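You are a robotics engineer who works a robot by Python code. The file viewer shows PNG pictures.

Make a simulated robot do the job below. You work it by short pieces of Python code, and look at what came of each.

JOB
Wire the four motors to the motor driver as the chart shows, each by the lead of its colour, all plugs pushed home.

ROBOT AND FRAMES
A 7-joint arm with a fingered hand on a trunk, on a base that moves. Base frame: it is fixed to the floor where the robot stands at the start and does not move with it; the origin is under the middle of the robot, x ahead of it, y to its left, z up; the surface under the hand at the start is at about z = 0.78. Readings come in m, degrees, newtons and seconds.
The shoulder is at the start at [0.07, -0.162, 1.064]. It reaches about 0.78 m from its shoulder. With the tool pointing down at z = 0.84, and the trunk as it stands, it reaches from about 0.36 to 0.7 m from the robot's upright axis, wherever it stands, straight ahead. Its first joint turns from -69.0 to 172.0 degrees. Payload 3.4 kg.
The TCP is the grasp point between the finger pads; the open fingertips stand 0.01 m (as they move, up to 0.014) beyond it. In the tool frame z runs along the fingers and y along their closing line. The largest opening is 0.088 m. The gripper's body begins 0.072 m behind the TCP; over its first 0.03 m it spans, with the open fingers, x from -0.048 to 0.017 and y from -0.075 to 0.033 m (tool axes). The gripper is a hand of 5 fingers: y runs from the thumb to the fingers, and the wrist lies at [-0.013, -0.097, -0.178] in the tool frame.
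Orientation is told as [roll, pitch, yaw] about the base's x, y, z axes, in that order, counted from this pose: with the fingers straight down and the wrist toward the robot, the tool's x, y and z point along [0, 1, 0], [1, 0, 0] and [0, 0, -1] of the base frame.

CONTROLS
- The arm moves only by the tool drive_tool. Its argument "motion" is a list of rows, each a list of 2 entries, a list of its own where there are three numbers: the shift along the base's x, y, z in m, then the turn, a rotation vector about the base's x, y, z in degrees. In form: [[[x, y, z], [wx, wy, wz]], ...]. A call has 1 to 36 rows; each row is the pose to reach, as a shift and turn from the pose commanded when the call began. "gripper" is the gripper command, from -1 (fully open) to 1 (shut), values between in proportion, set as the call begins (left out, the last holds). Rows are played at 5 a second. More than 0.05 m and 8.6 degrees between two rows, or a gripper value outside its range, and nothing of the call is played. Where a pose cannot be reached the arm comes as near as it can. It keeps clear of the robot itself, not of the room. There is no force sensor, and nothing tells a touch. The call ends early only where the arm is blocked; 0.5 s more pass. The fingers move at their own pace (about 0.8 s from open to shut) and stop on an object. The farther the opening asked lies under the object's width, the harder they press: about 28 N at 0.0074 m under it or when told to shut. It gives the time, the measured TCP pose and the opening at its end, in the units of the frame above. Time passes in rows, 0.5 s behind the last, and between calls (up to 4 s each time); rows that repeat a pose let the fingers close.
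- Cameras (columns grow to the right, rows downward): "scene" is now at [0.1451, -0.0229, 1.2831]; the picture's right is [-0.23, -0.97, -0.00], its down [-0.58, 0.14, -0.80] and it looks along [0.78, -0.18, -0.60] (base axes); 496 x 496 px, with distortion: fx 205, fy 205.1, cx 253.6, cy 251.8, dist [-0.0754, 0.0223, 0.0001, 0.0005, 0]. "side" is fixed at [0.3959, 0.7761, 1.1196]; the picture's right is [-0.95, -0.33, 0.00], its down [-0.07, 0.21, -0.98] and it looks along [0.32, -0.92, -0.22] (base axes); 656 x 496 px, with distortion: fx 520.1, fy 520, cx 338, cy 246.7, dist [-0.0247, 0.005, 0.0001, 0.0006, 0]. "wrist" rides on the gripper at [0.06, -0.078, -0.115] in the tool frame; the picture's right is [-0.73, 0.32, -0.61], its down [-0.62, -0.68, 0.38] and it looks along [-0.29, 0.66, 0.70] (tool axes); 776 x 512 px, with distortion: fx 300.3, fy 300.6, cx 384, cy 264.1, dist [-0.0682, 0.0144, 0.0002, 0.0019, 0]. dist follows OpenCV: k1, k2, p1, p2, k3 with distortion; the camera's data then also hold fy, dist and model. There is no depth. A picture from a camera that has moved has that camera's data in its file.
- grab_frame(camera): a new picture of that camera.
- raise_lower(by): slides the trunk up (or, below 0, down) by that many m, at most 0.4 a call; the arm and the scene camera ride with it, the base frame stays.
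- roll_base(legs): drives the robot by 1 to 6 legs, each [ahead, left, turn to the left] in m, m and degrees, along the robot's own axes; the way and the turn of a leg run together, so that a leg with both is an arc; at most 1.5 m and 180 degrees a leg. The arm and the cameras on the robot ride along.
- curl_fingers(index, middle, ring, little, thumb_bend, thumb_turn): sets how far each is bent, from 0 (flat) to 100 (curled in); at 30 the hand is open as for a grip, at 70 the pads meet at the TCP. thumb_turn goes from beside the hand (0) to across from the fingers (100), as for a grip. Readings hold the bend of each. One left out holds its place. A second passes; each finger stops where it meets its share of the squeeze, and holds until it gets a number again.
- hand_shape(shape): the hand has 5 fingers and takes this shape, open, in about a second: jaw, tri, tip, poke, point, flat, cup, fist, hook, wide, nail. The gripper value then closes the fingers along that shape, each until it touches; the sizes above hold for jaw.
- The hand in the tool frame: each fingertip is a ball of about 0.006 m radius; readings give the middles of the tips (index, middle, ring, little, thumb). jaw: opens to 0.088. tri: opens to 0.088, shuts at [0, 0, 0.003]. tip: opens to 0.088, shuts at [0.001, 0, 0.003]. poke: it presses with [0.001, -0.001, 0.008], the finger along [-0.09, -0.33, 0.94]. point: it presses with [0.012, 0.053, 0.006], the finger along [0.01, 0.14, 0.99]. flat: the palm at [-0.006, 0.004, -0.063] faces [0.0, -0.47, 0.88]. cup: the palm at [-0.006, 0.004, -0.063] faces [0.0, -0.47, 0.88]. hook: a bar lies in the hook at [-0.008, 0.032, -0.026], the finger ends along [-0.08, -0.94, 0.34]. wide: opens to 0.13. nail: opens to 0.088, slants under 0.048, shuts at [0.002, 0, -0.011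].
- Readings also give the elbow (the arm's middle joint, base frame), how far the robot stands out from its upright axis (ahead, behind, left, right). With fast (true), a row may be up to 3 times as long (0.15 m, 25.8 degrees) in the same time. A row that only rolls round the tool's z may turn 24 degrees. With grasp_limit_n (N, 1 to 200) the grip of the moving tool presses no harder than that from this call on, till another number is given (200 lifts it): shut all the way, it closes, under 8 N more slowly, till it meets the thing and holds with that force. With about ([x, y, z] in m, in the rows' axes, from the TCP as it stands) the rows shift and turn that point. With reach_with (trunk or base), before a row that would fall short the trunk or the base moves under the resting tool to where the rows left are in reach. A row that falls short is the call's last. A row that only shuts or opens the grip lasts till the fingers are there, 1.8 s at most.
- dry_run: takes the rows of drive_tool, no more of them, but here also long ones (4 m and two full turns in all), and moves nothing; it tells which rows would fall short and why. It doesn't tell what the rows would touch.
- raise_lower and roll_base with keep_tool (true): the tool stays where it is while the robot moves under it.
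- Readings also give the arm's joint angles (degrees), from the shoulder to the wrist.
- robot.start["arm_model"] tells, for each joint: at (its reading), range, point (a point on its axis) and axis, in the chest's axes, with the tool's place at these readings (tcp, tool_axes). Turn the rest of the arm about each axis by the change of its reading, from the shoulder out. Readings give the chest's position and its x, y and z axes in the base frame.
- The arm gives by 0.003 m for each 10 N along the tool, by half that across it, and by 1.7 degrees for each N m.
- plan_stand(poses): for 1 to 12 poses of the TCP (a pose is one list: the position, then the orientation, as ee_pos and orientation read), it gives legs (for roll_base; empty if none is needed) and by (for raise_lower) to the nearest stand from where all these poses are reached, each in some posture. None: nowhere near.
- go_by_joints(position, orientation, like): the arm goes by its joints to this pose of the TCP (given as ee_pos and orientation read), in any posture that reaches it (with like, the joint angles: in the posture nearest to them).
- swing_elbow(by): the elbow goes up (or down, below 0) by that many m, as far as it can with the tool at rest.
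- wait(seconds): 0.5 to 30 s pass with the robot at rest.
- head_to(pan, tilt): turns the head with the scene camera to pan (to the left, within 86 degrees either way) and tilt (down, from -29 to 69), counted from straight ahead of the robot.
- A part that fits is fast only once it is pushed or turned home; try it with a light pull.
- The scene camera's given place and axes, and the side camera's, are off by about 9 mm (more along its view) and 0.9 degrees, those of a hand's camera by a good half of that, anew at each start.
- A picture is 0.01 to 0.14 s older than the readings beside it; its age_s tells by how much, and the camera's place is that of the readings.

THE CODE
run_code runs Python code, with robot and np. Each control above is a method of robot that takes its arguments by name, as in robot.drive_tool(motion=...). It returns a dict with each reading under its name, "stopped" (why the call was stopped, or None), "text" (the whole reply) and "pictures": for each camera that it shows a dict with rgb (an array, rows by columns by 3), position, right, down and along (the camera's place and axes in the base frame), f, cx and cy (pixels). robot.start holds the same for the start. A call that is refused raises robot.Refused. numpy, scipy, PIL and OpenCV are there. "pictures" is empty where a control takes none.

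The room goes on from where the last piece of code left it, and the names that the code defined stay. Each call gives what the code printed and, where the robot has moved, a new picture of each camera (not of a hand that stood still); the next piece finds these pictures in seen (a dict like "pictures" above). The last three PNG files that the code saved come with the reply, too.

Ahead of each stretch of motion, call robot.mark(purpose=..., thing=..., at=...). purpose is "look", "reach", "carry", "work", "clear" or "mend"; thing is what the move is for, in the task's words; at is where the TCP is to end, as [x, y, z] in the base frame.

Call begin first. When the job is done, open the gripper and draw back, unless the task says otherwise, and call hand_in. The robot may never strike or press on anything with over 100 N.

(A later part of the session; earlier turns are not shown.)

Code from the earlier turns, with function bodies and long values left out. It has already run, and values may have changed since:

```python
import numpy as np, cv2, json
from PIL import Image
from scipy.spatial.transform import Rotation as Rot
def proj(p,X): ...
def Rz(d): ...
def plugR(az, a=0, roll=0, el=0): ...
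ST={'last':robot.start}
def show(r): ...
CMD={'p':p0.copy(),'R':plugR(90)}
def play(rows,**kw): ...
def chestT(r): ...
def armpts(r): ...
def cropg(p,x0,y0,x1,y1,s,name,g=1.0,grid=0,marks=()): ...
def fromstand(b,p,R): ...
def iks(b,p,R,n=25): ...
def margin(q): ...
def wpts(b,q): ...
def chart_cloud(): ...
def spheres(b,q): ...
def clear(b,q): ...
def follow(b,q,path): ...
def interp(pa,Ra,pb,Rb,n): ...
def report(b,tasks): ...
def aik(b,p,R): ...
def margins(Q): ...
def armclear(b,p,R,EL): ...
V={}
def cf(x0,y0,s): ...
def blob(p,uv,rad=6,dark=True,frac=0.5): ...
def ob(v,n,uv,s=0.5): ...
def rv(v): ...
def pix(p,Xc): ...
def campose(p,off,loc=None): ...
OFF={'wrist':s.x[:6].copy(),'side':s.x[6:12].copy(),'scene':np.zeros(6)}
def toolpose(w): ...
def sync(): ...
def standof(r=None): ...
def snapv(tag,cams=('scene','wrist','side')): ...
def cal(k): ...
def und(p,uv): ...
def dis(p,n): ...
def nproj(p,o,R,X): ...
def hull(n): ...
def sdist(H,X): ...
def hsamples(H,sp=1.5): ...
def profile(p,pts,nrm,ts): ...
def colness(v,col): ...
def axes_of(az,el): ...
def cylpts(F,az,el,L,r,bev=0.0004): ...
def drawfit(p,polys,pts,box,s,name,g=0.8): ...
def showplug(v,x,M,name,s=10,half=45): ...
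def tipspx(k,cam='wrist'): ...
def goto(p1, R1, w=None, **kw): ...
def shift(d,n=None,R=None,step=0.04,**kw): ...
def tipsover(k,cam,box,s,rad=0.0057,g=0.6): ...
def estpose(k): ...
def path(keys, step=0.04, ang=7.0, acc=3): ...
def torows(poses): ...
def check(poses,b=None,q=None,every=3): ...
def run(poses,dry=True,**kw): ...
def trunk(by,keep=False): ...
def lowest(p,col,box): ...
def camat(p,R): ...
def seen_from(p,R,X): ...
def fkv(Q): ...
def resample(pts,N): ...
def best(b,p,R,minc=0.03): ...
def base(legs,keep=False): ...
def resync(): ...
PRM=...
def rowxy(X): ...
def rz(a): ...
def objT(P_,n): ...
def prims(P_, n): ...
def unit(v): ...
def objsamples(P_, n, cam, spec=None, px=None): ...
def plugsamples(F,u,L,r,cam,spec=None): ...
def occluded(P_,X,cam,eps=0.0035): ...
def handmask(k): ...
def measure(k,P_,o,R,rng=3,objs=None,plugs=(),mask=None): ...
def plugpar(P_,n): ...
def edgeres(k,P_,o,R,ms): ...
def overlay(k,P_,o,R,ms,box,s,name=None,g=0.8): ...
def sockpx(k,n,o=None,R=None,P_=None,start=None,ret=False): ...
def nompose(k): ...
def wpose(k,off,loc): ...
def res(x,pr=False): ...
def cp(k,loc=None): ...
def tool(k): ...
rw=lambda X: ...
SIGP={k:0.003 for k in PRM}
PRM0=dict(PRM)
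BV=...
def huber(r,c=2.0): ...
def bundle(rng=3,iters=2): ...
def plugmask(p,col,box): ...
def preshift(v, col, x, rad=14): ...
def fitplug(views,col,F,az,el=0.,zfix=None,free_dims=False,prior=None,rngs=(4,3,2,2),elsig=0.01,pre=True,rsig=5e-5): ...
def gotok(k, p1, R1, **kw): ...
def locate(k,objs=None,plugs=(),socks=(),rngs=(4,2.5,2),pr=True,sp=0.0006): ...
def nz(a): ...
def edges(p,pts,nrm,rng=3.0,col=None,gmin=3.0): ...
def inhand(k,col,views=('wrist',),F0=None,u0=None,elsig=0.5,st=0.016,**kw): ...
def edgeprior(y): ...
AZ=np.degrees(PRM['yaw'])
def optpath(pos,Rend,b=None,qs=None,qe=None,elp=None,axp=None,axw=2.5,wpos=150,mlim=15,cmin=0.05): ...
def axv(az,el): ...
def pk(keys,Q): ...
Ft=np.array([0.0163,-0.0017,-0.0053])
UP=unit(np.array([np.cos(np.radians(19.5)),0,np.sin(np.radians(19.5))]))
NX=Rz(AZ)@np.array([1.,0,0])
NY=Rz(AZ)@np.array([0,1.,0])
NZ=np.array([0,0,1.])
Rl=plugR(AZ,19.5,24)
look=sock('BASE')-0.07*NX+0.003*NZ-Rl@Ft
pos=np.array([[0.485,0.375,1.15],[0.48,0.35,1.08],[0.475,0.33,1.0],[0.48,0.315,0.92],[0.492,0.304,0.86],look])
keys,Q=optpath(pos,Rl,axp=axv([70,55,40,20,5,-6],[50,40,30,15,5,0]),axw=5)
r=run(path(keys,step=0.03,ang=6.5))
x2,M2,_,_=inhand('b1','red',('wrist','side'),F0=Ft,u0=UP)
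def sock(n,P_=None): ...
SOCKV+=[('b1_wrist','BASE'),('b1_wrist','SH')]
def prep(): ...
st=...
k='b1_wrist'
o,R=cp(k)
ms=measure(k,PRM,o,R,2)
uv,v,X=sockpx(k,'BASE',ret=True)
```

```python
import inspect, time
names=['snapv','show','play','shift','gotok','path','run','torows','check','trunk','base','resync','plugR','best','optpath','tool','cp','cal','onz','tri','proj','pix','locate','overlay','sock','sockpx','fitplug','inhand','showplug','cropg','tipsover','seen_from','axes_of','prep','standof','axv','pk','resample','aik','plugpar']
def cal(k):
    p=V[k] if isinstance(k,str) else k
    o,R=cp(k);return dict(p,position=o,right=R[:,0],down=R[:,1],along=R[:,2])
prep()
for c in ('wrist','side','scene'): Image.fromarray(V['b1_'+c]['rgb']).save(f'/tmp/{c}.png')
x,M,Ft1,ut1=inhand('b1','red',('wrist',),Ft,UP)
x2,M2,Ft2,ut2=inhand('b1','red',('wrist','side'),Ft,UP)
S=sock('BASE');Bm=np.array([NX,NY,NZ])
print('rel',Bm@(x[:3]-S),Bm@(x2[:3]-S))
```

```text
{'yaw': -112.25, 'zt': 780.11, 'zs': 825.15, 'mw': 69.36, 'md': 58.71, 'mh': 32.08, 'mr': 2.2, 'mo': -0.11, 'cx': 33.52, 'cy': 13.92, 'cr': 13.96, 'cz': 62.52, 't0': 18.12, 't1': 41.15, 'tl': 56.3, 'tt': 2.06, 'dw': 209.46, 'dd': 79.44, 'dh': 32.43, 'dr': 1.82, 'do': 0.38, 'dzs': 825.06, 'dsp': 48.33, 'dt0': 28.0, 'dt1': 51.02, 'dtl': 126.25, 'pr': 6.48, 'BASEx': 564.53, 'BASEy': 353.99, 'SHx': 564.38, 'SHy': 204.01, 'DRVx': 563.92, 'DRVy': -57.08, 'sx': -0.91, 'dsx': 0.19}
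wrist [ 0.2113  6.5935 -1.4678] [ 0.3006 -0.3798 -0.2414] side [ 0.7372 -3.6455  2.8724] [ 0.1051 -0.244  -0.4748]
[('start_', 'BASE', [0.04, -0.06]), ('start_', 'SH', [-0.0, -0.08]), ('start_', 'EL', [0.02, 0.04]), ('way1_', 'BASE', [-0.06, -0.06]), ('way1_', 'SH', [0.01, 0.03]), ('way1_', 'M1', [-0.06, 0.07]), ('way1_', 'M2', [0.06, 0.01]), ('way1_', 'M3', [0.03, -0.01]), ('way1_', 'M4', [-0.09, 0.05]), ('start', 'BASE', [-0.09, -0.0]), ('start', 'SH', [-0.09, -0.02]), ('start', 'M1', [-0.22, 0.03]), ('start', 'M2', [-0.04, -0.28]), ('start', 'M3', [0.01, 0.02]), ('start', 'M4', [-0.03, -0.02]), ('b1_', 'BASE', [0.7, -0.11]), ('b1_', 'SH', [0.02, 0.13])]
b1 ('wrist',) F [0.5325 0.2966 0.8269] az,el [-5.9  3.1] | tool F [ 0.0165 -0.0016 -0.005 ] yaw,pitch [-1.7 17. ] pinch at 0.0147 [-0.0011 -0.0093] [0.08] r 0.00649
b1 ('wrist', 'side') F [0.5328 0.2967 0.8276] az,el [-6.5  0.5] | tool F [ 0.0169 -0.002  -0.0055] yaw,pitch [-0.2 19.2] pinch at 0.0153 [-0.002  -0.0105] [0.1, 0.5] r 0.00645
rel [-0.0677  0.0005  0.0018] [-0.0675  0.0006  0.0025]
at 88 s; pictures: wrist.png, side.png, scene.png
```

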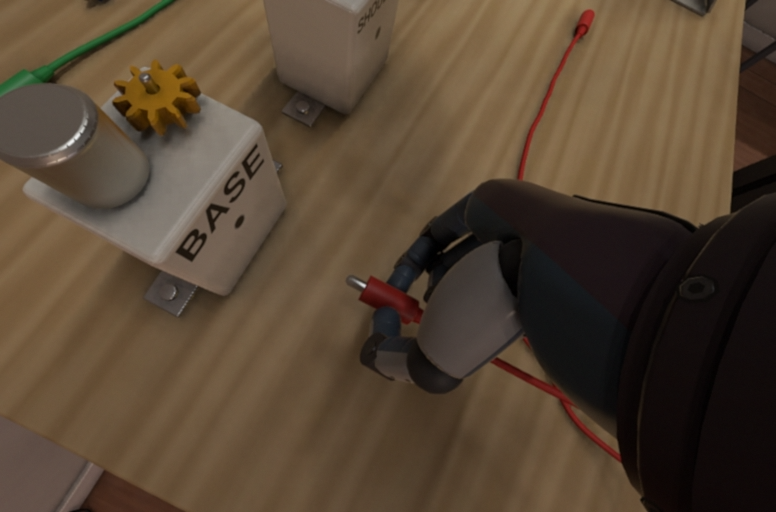

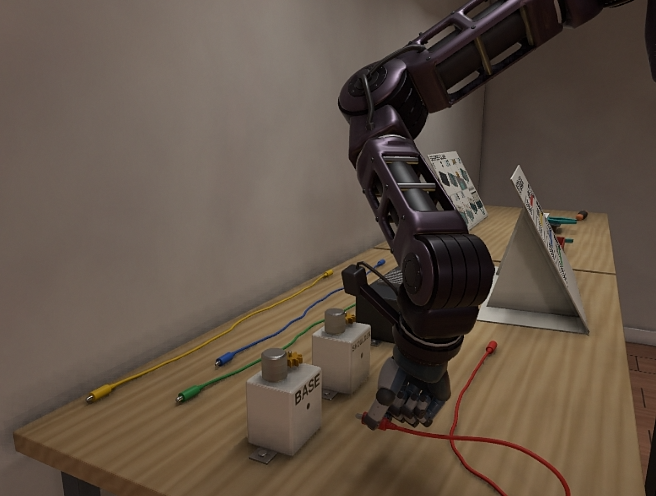

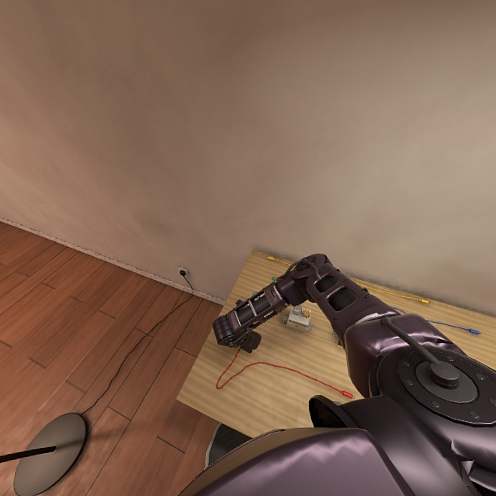

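```python
Ft=Ft2.copy();UP=unit(np.array([np.cos(np.radians(19)),-0.005,np.sin(np.radians(19))]))
def alignR(R0,ut,u):
    a=R0@ut;v=np.cross(a,u);return Rot.from_rotvec(v/max(np.linalg.norm(v),1e-12)*np.arctan2(np.linalg.norm(v),a@u)).as_matrix()@R0
for roll in (20,24,28,32):
    R=alignR(plugR(AZ,19,roll),UP,NX)
    for d in (0.015,0.0):
        p=S-NX*d-R@Ft;b_=best(standof(),p,R);print(roll,d,p,None if b_ is None else (round(b_[0],1),b_[1].round(0)))
    print(robot.dry_run(motion=torows([(p,R)]))['text'])
print(ST['last']['fingertips'],ST['last']['gripper_width'])
```

```text
20 0.015 [0.5709 0.2937 0.8145] (np.float64(13.5), array([  71.,   19., -134.,   85., -112.,   65.,   49.]))
20 0.0 [0.5858 0.292  0.8145] (np.float64(14.7), array([  69.,   21., -130.,   83., -114.,   66.,   45.]))
every row is in reach
fingertips at the last pose, as now bent (base frame): [[0.585, 0.283, 0.821], [0.563, 0.282, 0.855], [0.549, 0.286, 0.855], [0.538, 0.288, 0.857], [0.586, 0.302, 0.829]]
24 0.015 [0.571  0.2944 0.8146] (np.float64(16.3), array([  69.,   22., -131.,   88., -119.,   65.,   52.]))
24 0.0 [0.5859 0.2927 0.8146] (np.float64(15.9), array([  70.,   23., -131.,   86., -117.,   63.,   49.]))
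every row is in reach
fingertips at the last pose, as now bent (base frame): [[0.586, 0.283, 0.82], [0.563, 0.28, 0.854], [0.549, 0.284, 0.855], [0.538, 0.285, 0.857], [0.586, 0.302, 0.829]]
28 0.015 [0.5711 0.2951 0.8148] (np.float64(16.9), array([  67.,   26., -128.,   91., -125.,   64.,   54.]))
28 0.0 [0.586  0.2935 0.8148] (np.float64(18.6), array([  68.,   26., -128.,   89., -124.,   62.,   51.]))
every row is in reach
fingertips at the last pose, as now bent (base frame): [[0.586, 0.283, 0.82], [0.563, 0.278, 0.853], [0.549, 0.282, 0.854], [0.538, 0.283, 0.856], [0.586, 0.301, 0.83]]
32 0.015 [0.5711 0.2959 0.8151] (np.float64(18.4), array([  68.,   27., -129.,   93., -129.,   61.,   58.]))
32 0.0 [0.586  0.2942 0.8151] (np.float64(19.2), array([  66.,   30., -125.,   91., -130.,   62.,   53.]))
every row is in reach
fingertips at the last pose, as now bent (base frame): [[0.586, 0.283, 0.819], [0.563, 0.276, 0.852], [0.548, 0.28, 0.853], [0.537, 0.281, 0.855], [0.586, 0.301, 0.831]]
[[0.0033, 0.0063, -0.0101], [-0.0076, -0.002, -0.0476], [-0.0208, -0.0045, -0.0528], [-0.031, -0.0059, -0.0584], [0.0027, -0.0131, -0.0116]] 0.0063
at 94 s; pictures: scene, wrist, side
```

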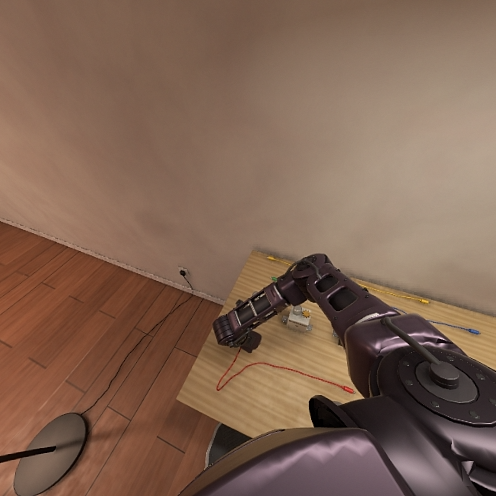

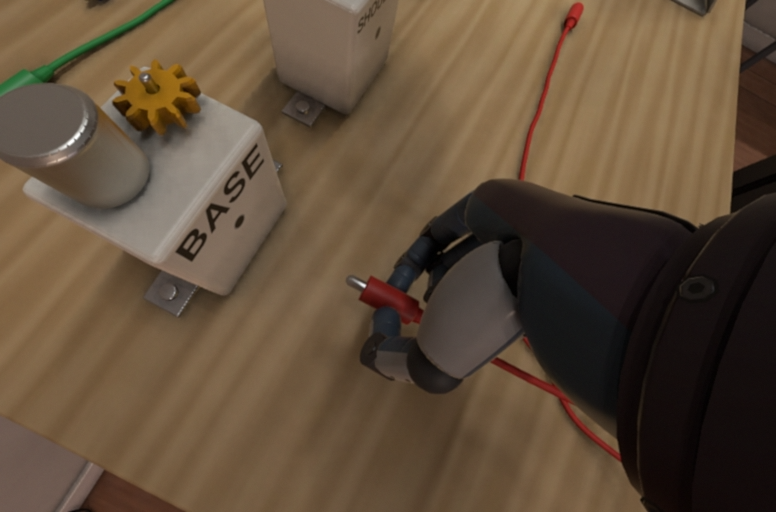

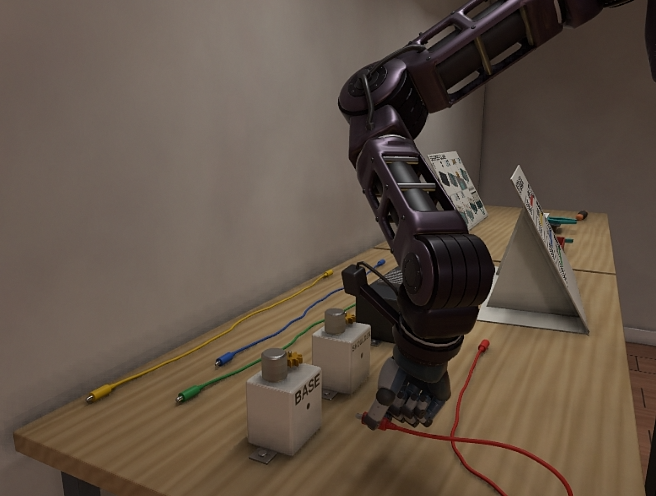

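```python
Bm=np.array([NX,NY,NZ])
R=alignR(plugR(AZ,19,28),UP,NX);p=S-NX*0.0145-R@Ft
robot.mark(purpose='carry',thing='red lead',at=[float(v) for v in p])
t,Rt=tool('b1');pc=CMD['p']+p-t;Rc=R@Rt.T@CMD['R']
r=run(path([(pc,Rc)],step=0.02,acc=2));show(r)
snapv('b2');ms=locate('b2',['BASE','SH'])
x,M,Ft1,ut1=inhand('b2','red',('wrist',),Ft,UP)
x2,M2,Ft2,ut2=inhand('b2','red',('wrist','side'),Ft,UP)
print('rel',Bm@(x[:3]-S),Bm@(x2[:3]-S))
showplug('b2_wrist',x2,M2[0],'/tmp/a.png',s=8);showplug('b2_side',x2,M2[1],'/tmp/b.png',s=14,half=25)
```

```text
stopped None
time_s 96.5
ee_pos [0.5713, 0.2959, 0.8157]
orientation [18.6, 27.9, -97.0]
gripper_width 0.0063
bend [74.0, 99.0, 100.0, 100.0, 50.0, 100.0]
fingertips [[0.0033, 0.0063, -0.0101], [-0.0076, -0.002, -0.0476], [-0.0208, -0.0045, -0.0528], [-0.031, -0.0059, -0.0584], [0.0026, -0.0141, -0.0121]]
joint angles [63.0, 28.4, -120.0, 91.0, -127.6, 68.8, 50.4]
elbow [0.5808, 0.1309, 1.1812]
robot x, y, heading [0.1528, 0.1504, 39.5]
chest position [0.1547, 0.1514, 1.322]
locate b2_wrist [ 0.22  0.56 -0.27] [ 0.01  0.04 -0.09] sd [0.15 0.12 0.12] n 170 med 0.41
b2 ('wrist',) F [0.5835 0.29   0.8241] az,el [-10.2  -2. ] | tool F [ 0.0164 -0.0005 -0.0049] yaw,pitch [ 3.7 18.8] pinch at 0.0147 [-0.0014 -0.0097] [0.14] r 0.00649
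b2 ('wrist', 'side') F [0.5837 0.2902 0.8254] az,el [-10.1  -0.8] | tool F [ 0.0169 -0.0013 -0.0059] yaw,pitch [ 3.1 17.9] pinch at 0.0151 [-0.0021 -0.0106] [0.13, 0.26] r 0.00646
rel [-0.0163 -0.0004 -0.0011] [-0.0161 -0.0002  0.0003]
at 99 s; pictures: scene, wrist, side, a.png, b.png
```

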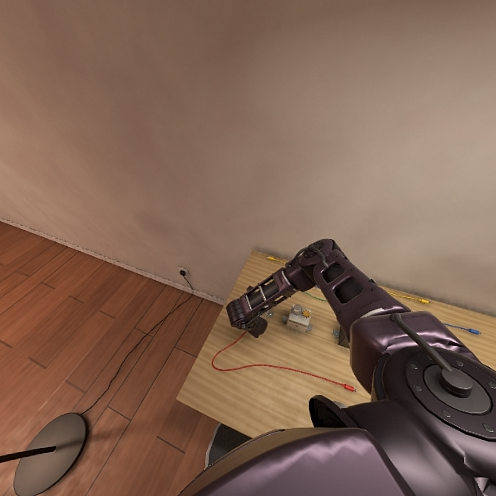

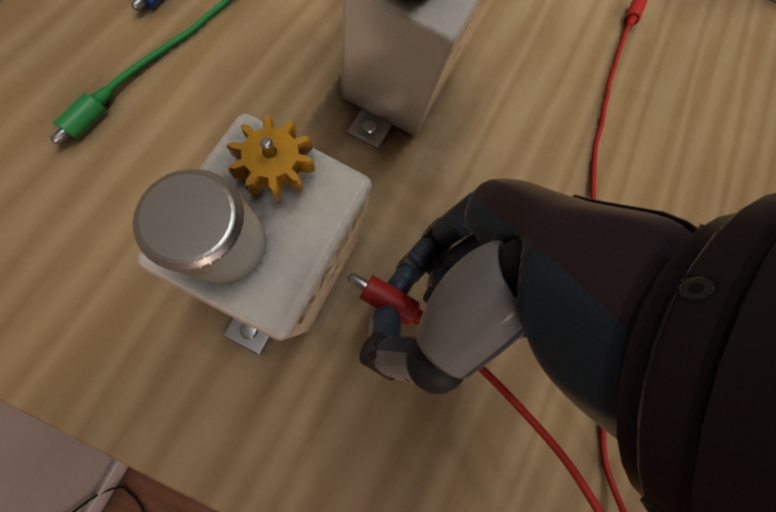

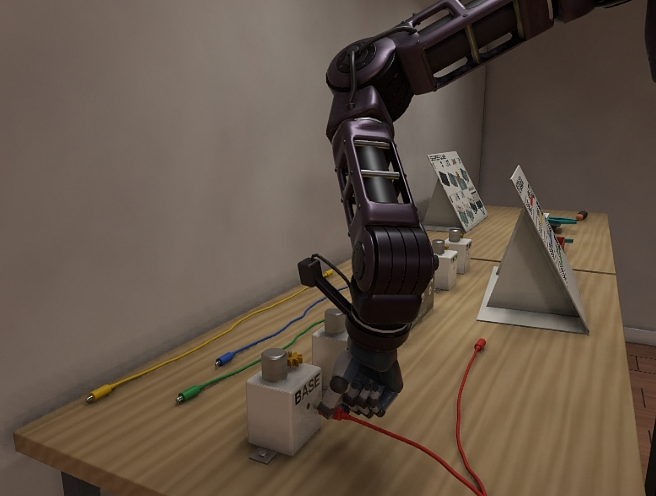

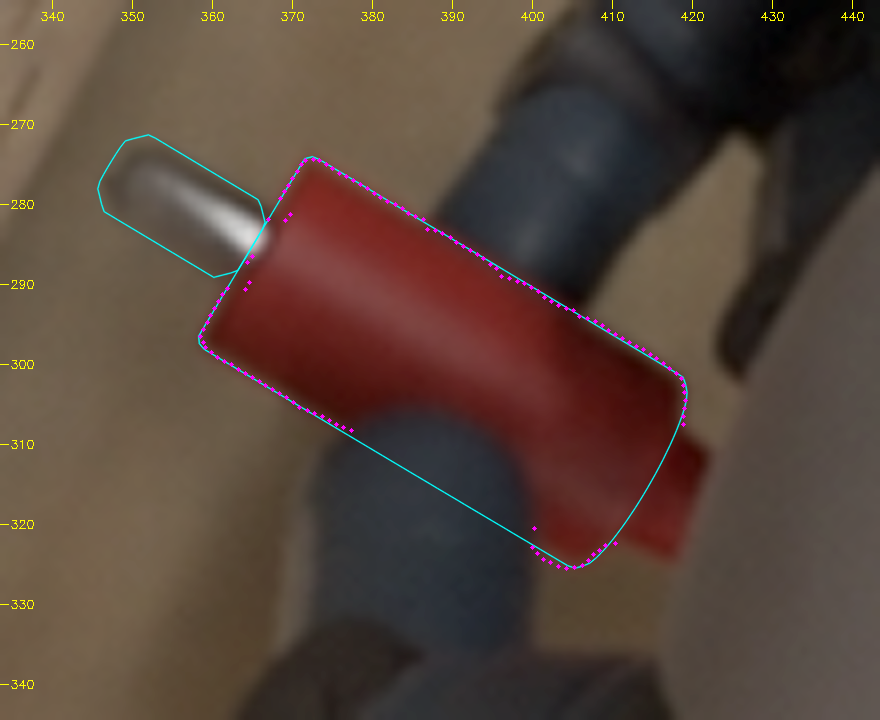

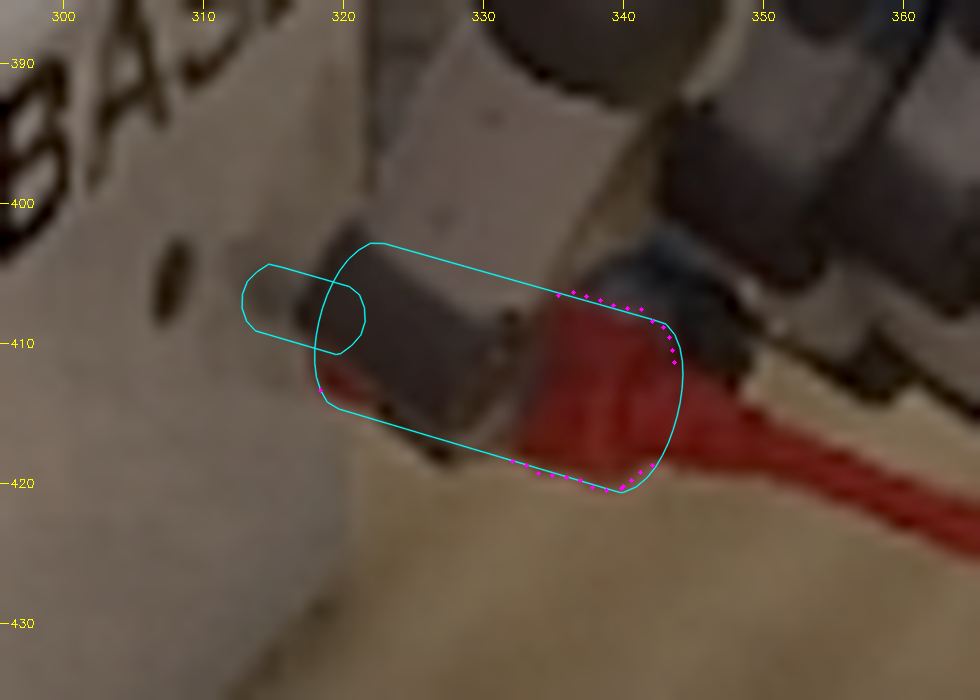

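```python
def plugto(k,Ft_,ut_,S_,d,dy=0.,dz=0.,u=None,fr=1.0):
    # commanded pose that puts the plug's front d before socket S_, axis along u
    t,Rt=tool(k);u=NX if u is None else u;R1=alignR(Rt,ut_,unit(Rt@ut_*(1-fr)+u*fr));p1=S_-NX*d+NY*dy+NZ*dz-R1@Ft_
    return CMD['p']+p1-t,R1@Rt.T@CMD['R']
Ft=Ft2.copy();UP=ut2.copy()
poses=[plugto('b2',Ft,UP,S,d) for d in (0.014,0.0115,0.009,0.0065,0.004)]
robot.mark(purpose='work',thing='red lead',at=[float(v) for v in plugto('b2',Ft,UP,S,0)[0]])
r=run(poses);show(r)
snapv('b3');ms=locate('b3',['BASE','SH'])
x,M,Ft1,ut1=inhand('b3','red',('wrist',),Ft,UP)
x2,M2,Ft2,ut2=inhand('b3','red',('wrist','side'),Ft,UP)
print('rel',Bm@(x[:3]-S),Bm@(x2[:3]-S))
showplug('b3_wrist',x2,M2[0],'/tmp/a.png',s=8);showplug('b3_side',x2,M2[1],'/tmp/b.png',s=14,half=25)
```

```text
stopped None
time_s 101.3
ee_pos [0.5801, 0.2935, 0.8137]
orientation [19.5, 28.2, -92.7]
gripper_width 0.0062
bend [74.0, 100.0, 100.0, 100.0, 50.0, 100.0]
fingertips [[0.0033, 0.0063, -0.0101], [-0.0076, -0.002, -0.0476], [-0.0217, -0.0044, -0.0541], [-0.031, -0.0059, -0.0584], [0.0016, -0.0132, -0.0125]]
joint angles [63.4, 29.4, -121.1, 90.7, -129.6, 67.1, 47.2]
elbow [0.581, 0.1252, 1.1845]
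robot x, y, heading [0.1527, 0.1504, 39.5]
chest position [0.1548, 0.1506, 1.3223]
locate b3_wrist [0.64 0.03 0.08] [-0.01  0.   -0.27] sd [0.14 0.12 0.12] n 195 med 0.53
b3 ('wrist',) F [0.593  0.2884 0.8228] az,el [-3.4 -1. ] | tool F [ 0.0152 -0.0004 -0.0049] yaw,pitch [ 0.8 20.2] pinch at 0.0135 [-0.0006 -0.0095] [0.22] r 0.00648
b3 ('wrist', 'side') F [0.5932 0.2885 0.824 ] az,el [-3.5 -1. ] | tool F [ 0.0157 -0.0012 -0.0058] yaw,pitch [ 0.8 20.1] pinch at 0.014 [-0.0014 -0.0106] [0.24, 0.33] r 0.00644
rel [-0.0067 -0.001  -0.0024] [-0.0065 -0.0008 -0.0011]
at 103 s; pictures: scene, wrist, side, a.png, b.png
```

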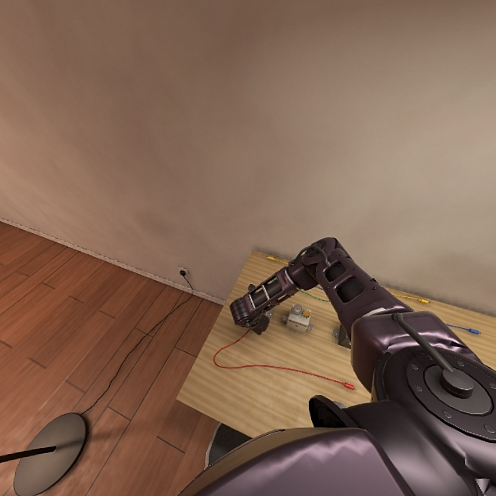

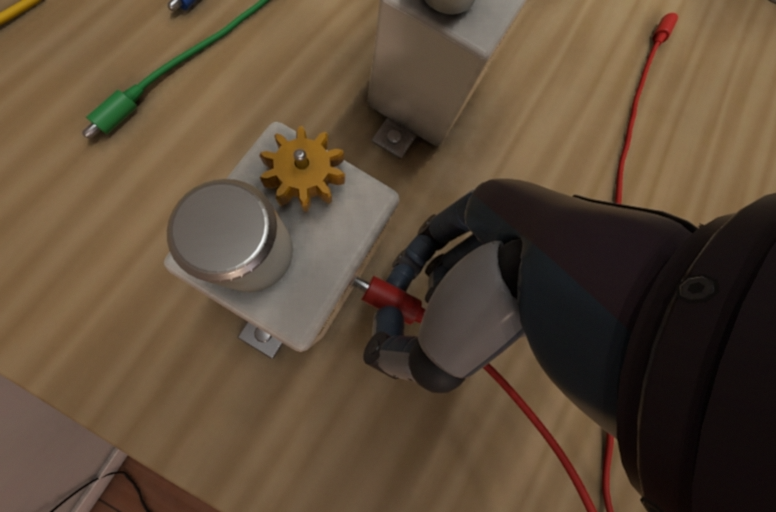

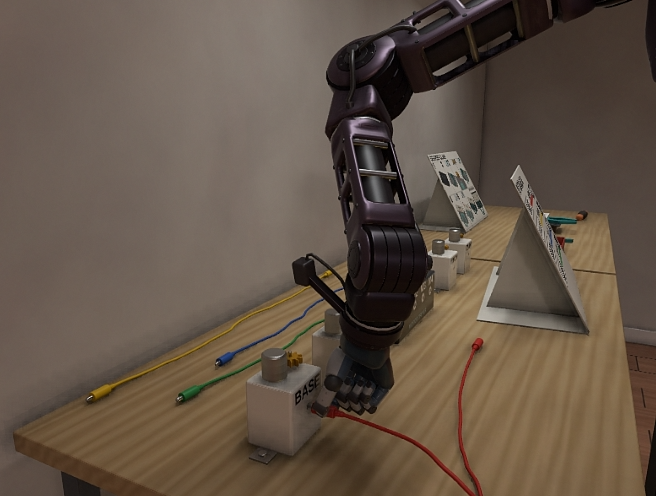

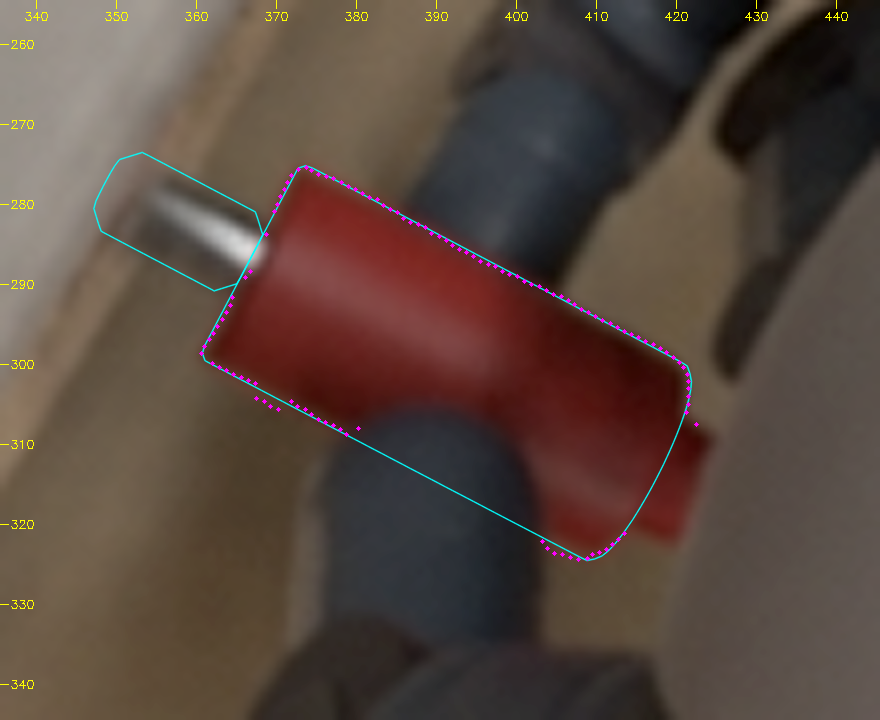

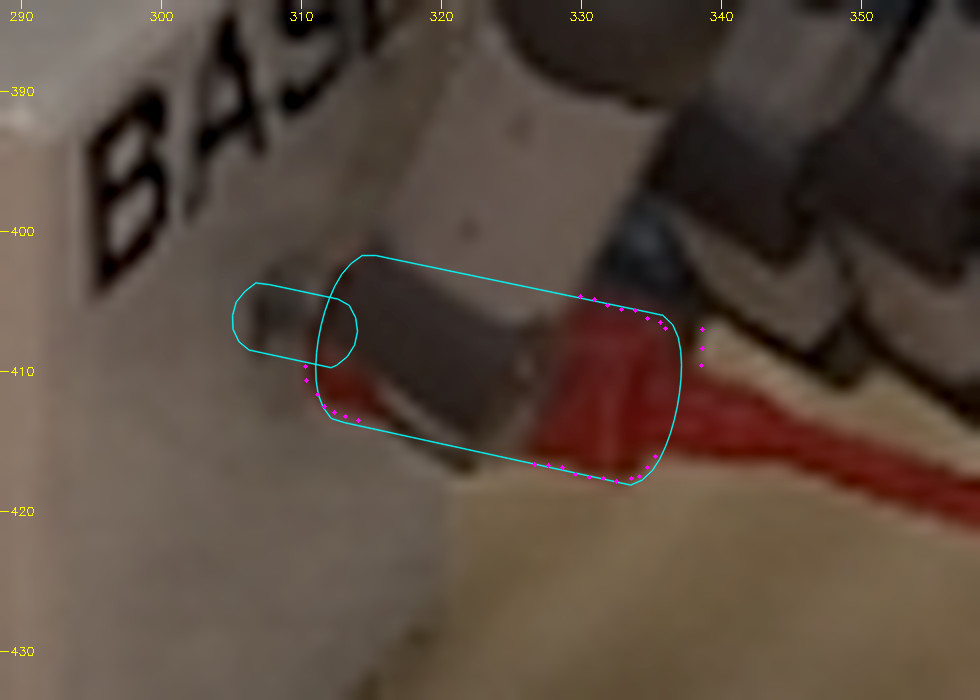

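```python
t2,R2_=tool('b2');t3,R3_=tool('b3')
Rw=alignR(R2_,UP,NX);pw=S-NX*0.004-Rw@Ft
print('wanted',pw,'got',t3,'diff',Bm@(t3-pw),Rot.from_matrix(R3_@Rw.T).as_rotvec(degrees=True))
a=cropg(V['b2_side'],295,392,335,422,16,None,0.6,5);b=cropg(V['b3_side'],295,392,335,422,16,None,0.6,5)
Image.fromarray(np.vstack([a,b])).save('/tmp/a.png')
overlay('b3_wrist',PRM,*cp('b3_wrist'),ms,(250,180,450,360),5,'/tmp/b.png');
```

```text
wanted [0.5821 0.2939 0.8146] got [0.5805 0.2932 0.8141] diff [-0.0015 -0.0008 -0.0005] [ 0.3643  0.068  -0.1336]
at 103 s; pictures: a.png, b.png
```

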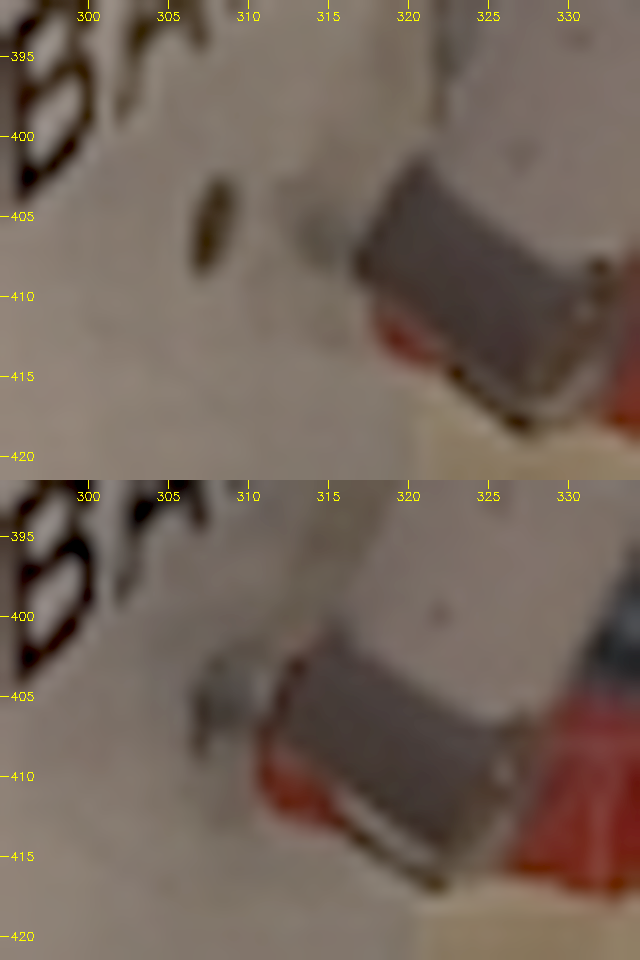

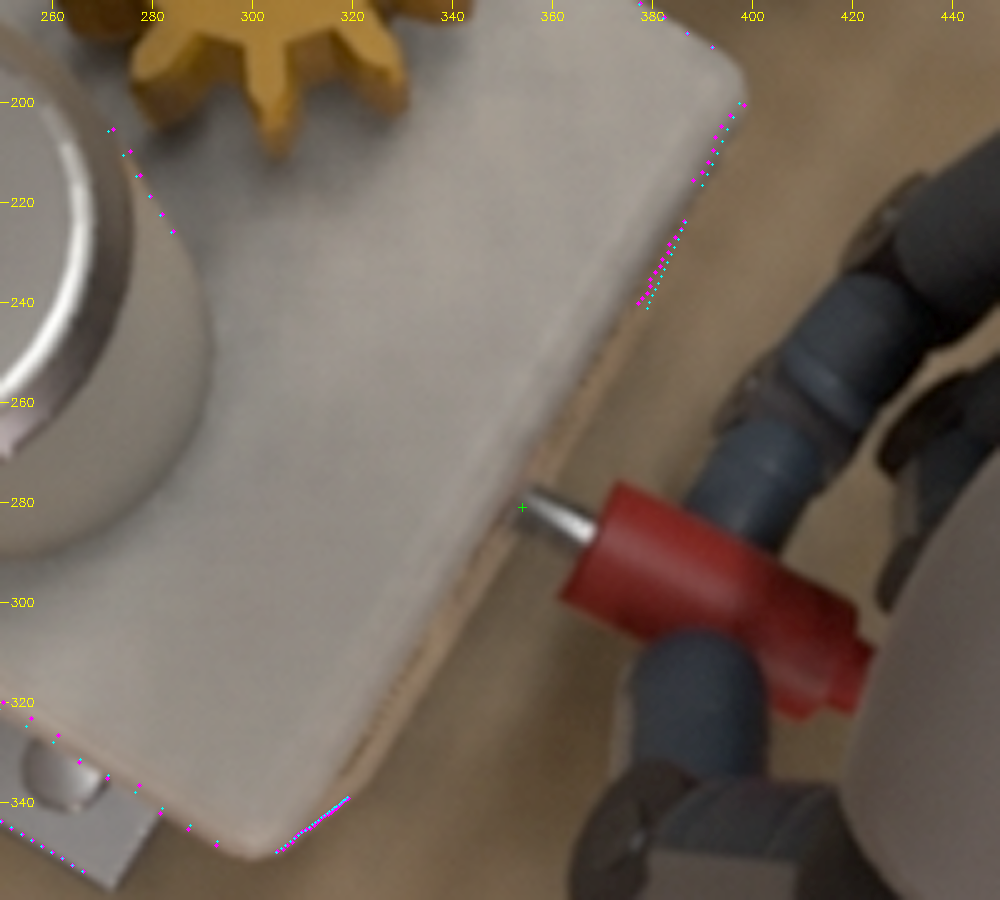

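```python
def push(d,n,lat=(0,0),**kw):
    v=NX*d+NY*lat[0]+NZ*lat[1]
    return play([[[float(c) for c in v*(i+1)/n],[0,0,0]] for i in range(n)],**kw)
def chk(k,col,n,objs,views=('wrist',),save=True):
    global ms
    snapv(k);ms=locate(k,objs)
    x,M,F_,u_=inhand(k,col,views,Ft,UP);S_=sock(n)
    print('rel',Bm@(x[:3]-S_),'tip',Bm@(x[:3]+axes_of(x[3],x[4])[0]*0.0095-S_),'tips',np.array(ST['last']['fingertips'])[[0,4]].round(4).tolist(),ST['last']['gripper_width'])
    if save:
        c=proj(cal(k+'_wrist'),x[:3]).astype(int)
        cropg(V[k+'_wrist'],c[0]-70,c[1]-60,c[0]+90,c[1]+80,6,'/tmp/a.png',0.8,20,[proj(cal(k+'_wrist'),S_)])
    return x,F_,u_
r=push(0.008,4,(0.0004,0.0002));show(r)
x,F_,u_=chk('b4','red','BASE',['BASE','SH'],('wrist','side'))
cropg(V['b4_side'],285,385,345,430,14,'/tmp/b.png',0.6,5);
```

```text
stopped None
time_s 103.9
ee_pos [0.5863, 0.2922, 0.8133]
orientation [19.3, 28.2, -92.7]
gripper_width 0.0061
bend [74.0, 100.0, 100.0, 100.0, 50.0, 100.0]
fingertips [[0.0037, 0.0067, -0.0106], [-0.0073, -0.0029, -0.0484], [-0.0213, -0.0024, -0.0547], [-0.0311, -0.004, -0.0587], [-0.0007, -0.0116, -0.0115]]
joint angles [63.6, 29.8, -121.0, 89.9, -129.1, 66.3, 45.9]
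elbow [0.5819, 0.1247, 1.1842]
robot x, y, heading [0.1527, 0.1504, 39.5]
chest position [0.1525, 0.1509, 1.3229]
locate b4_wrist [0.28 0.3  0.6 ] [-0.02 -0.   -0.26] sd [0.14 0.12 0.12] n 191 med 0.5
b4 ('wrist', 'side') F [0.5954 0.288  0.8245] az,el [-2.8 -2. ] | tool F [ 0.0133 -0.0015 -0.0069] yaw,pitch [ 0.8 21.2] pinch at 0.0115 [-0.0016 -0.0111] [0.27, 0.22] r 0.00643
rel [-0.0043 -0.0011 -0.0007] tip [ 0.0052 -0.0005 -0.001 ] tips [[0.0037, 0.0067, -0.0106], [-0.0007, -0.0116, -0.0115]] 0.0061
at 104 s; pictures: scene, wrist, side, a.png, b.png
```

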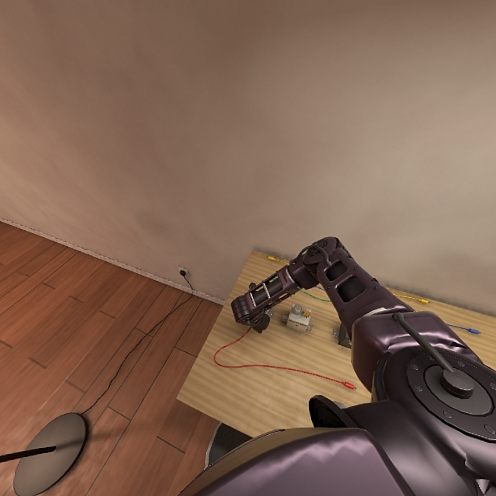

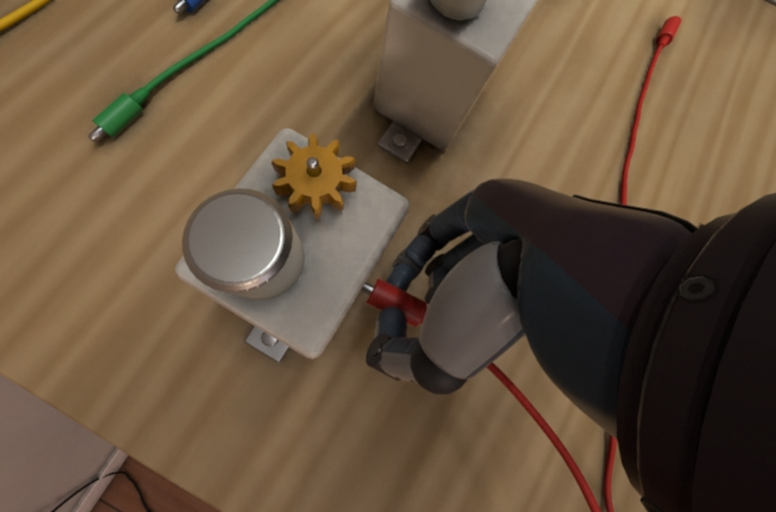

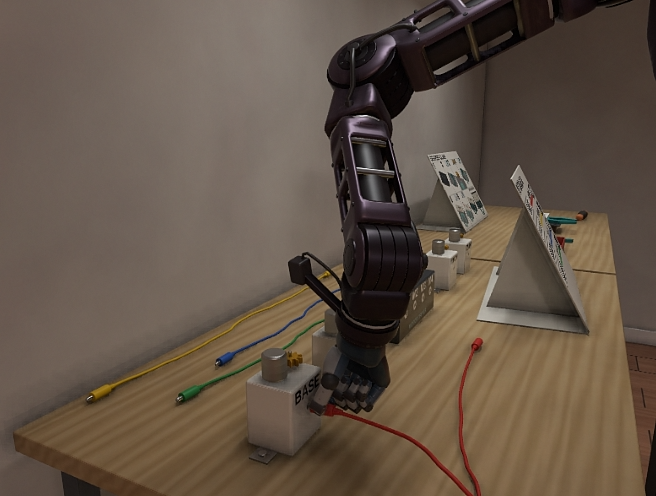

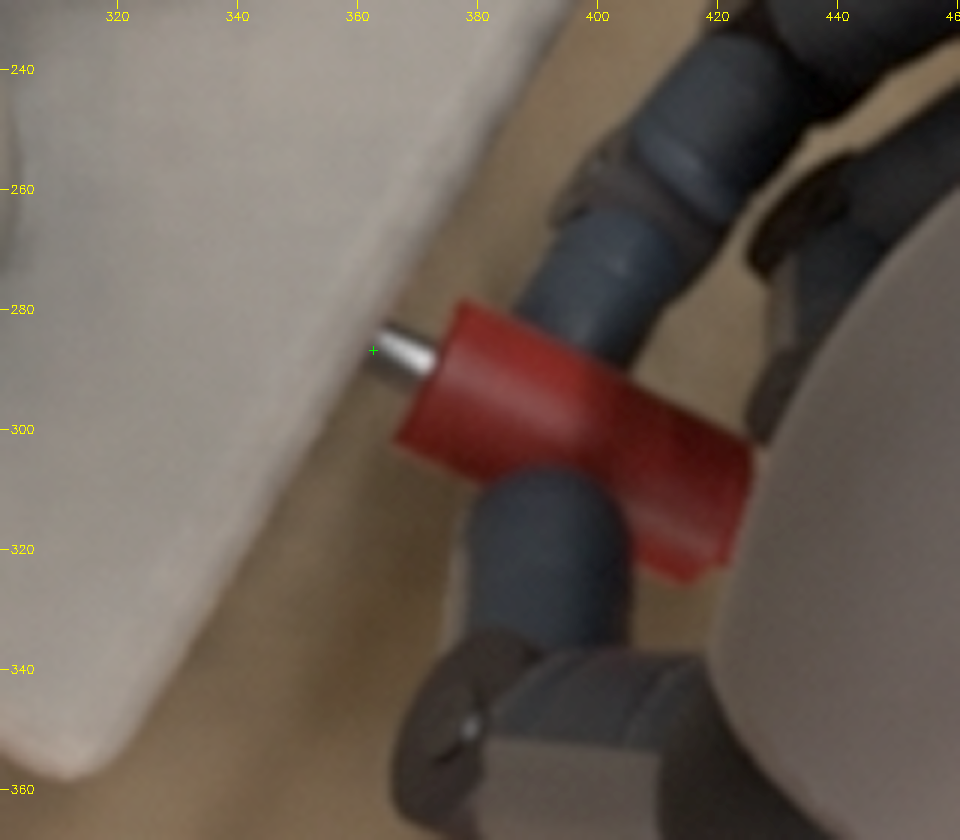

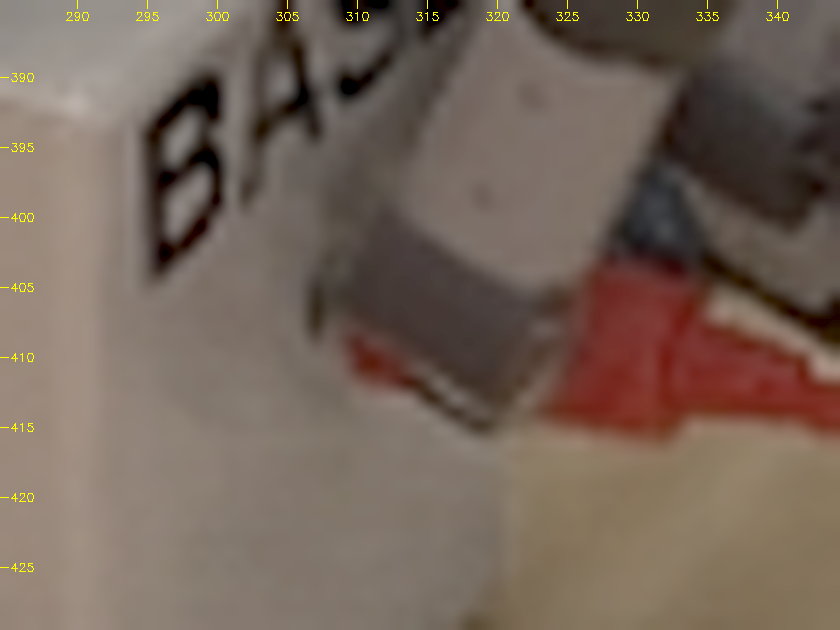

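```python
t4,R4_=tool('b4');pw4=pw+NX*0.008+NY*0.0004+NZ*0.0002
print('diff',Bm@(t4-pw4),Bm@Rot.from_matrix(R4_@Rw.T).as_rotvec(degrees=True))
snapv('b4b');ms=locate('b4b',['BASE','SH']);t5,R5_=tool('b4b');print(Bm@(t5-pw4))
x,M,F_,u_=inhand('b4b','red',('wrist','side'),F_,u_);print(Bm@(x[:3]-S))
ims=[cropg(V[k+'_wrist'],340,240,450,370,4,None,0.7,20) for k in ('b2','b3','b4','b4b')]
Image.fromarray(np.vstack([np.hstack(ims[:2]),np.hstack(ims[2:])])).save('/tmp/a.png')
print(ST['last']['text'])
```

```text
diff [-0.0046 -0.0015 -0.0007] [0.3759 0.2504 0.0487]
locate b4b_wrist [0.25 0.31 0.6 ] [-0.01 -0.01 -0.26] sd [0.14 0.12 0.12] n 196 med 0.51
[-0.0046 -0.0015 -0.0007]
b4b ('wrist', 'side') F [0.5954 0.288  0.8245] az,el [-2.8 -2. ] | tool F [ 0.0133 -0.0015 -0.0069] yaw,pitch [ 0.8 21.1] pinch at 0.0115 [-0.0016 -0.0111] [0.25, 0.22] r 0.00644
[-0.0043 -0.0011 -0.0007]
time_s: 103.9
ee_pos: [0.5863, 0.2922, 0.8133]
orientation: [19.3, 28.2, -92.7]
gripper_width: 0.0061
shape: nail
bend: [74.0, 100.0, 100.0, 100.0, 50.0, 100.0]
fingertips: [[0.0037, 0.0067, -0.0106], [-0.0073, -0.0029, -0.0484], [-0.0213, -0.0024, -0.0547], [-0.0311, -0.004, -0.0587], [-0.0007, -0.0116, -0.0115]]
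joint angles: [63.6, 29.8, -121.0, 89.9, -129.1, 66.3, 45.9]
elbow: [0.5819, 0.1247, 1.1842]
joints allow a turn about the tool's z of: [250.0, -50.0]
trunk travel left (down, up): [-0.81, 0.13]
robot x, y, heading: [0.1527, 0.1504, 39.5]
stands out: [0.458, 0.261, 0.261, 0.37]
chest position: [0.1525, 0.1509, 1.3229]
chest axes: [[0.7699, 0.6382, 0.0008], [-0.6382, 0.7699, 0.0002], [-0.0005, -0.0007, 1.0]]
head pan, tilt: [-24.9, 48.0]
at 104 s; pictures: a.png
```

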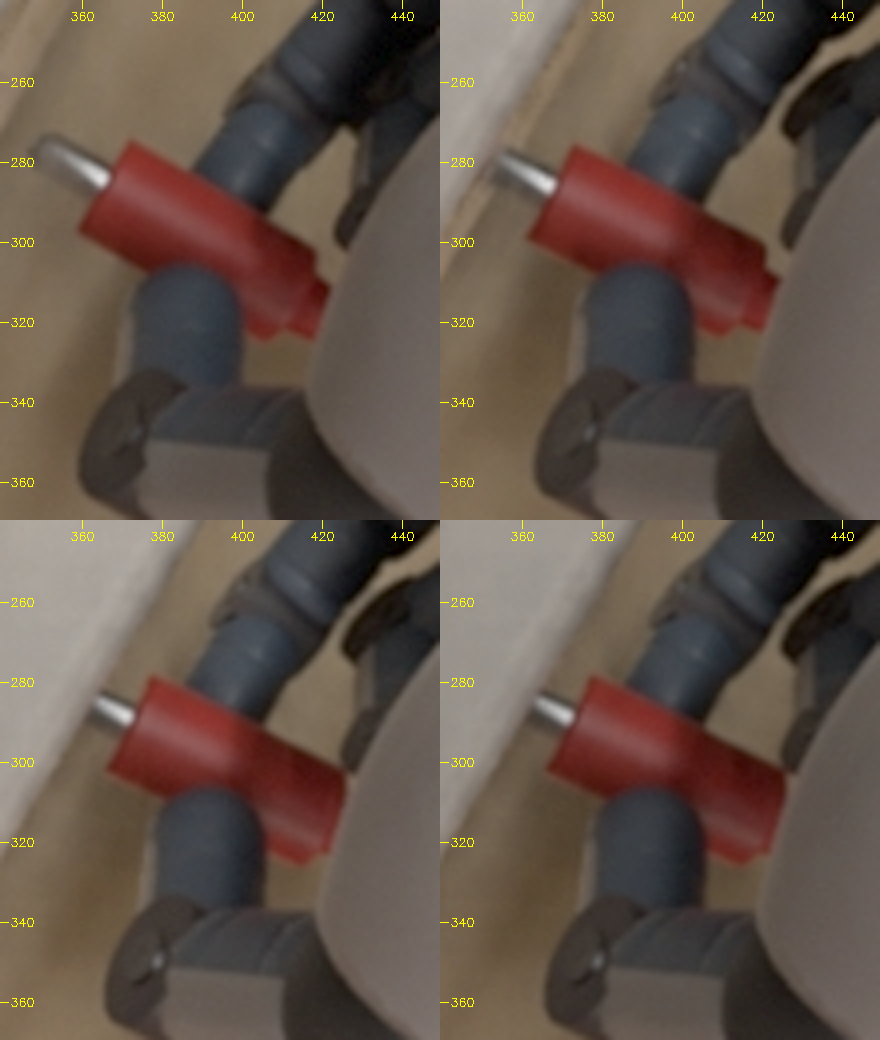

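```python
def nudge(steps,**kw):
    # steps: cumulative (forward, left, up in mm, yaw, pitch-up in deg)
    return play([[[float(c) for c in Bm.T@np.array(s[:3])/1000],[float(c) for c in NZ*s[3]-NY*s[4]]] for s in steps],**kw)
r=nudge([(0,0.8,-0.3,-0.7,0.3),(0,1.5,-0.6,-1.4,0.6),(0,2.2,-0.8,-2,1)])
x,F_,u_=chk('b5','red','BASE',['BASE','SH'],('wrist','side'))
t5,R5_=tool('b5');print('TCP moved',Bm@(t5-t4))
```

```text
locate b5_wrist [0.5  1.02 1.27] [ 0.06 -0.03 -0.13] sd [0.14 0.12 0.13] n 181 med 0.42
b5 ('wrist', 'side') F [0.5963 0.289  0.8238] az,el [-8.9 -1. ] | tool F [ 0.0116 -0.0008 -0.0077] yaw,pitch [ 4.4 19.6] pinch at 0.0097 [-0.0016 -0.011 ] [0.24, 0.23] r 0.00648
rel [-0.0035 -0.     -0.0013] tip [ 0.006  -0.0004 -0.0015] tips [[0.0037, 0.0067, -0.0106], [0.0015, -0.0115, -0.0122]] 0.0058
TCP moved [ 0.003   0.0022 -0.0007]
at 105 s; pictures: scene, wrist, side, a.png
```

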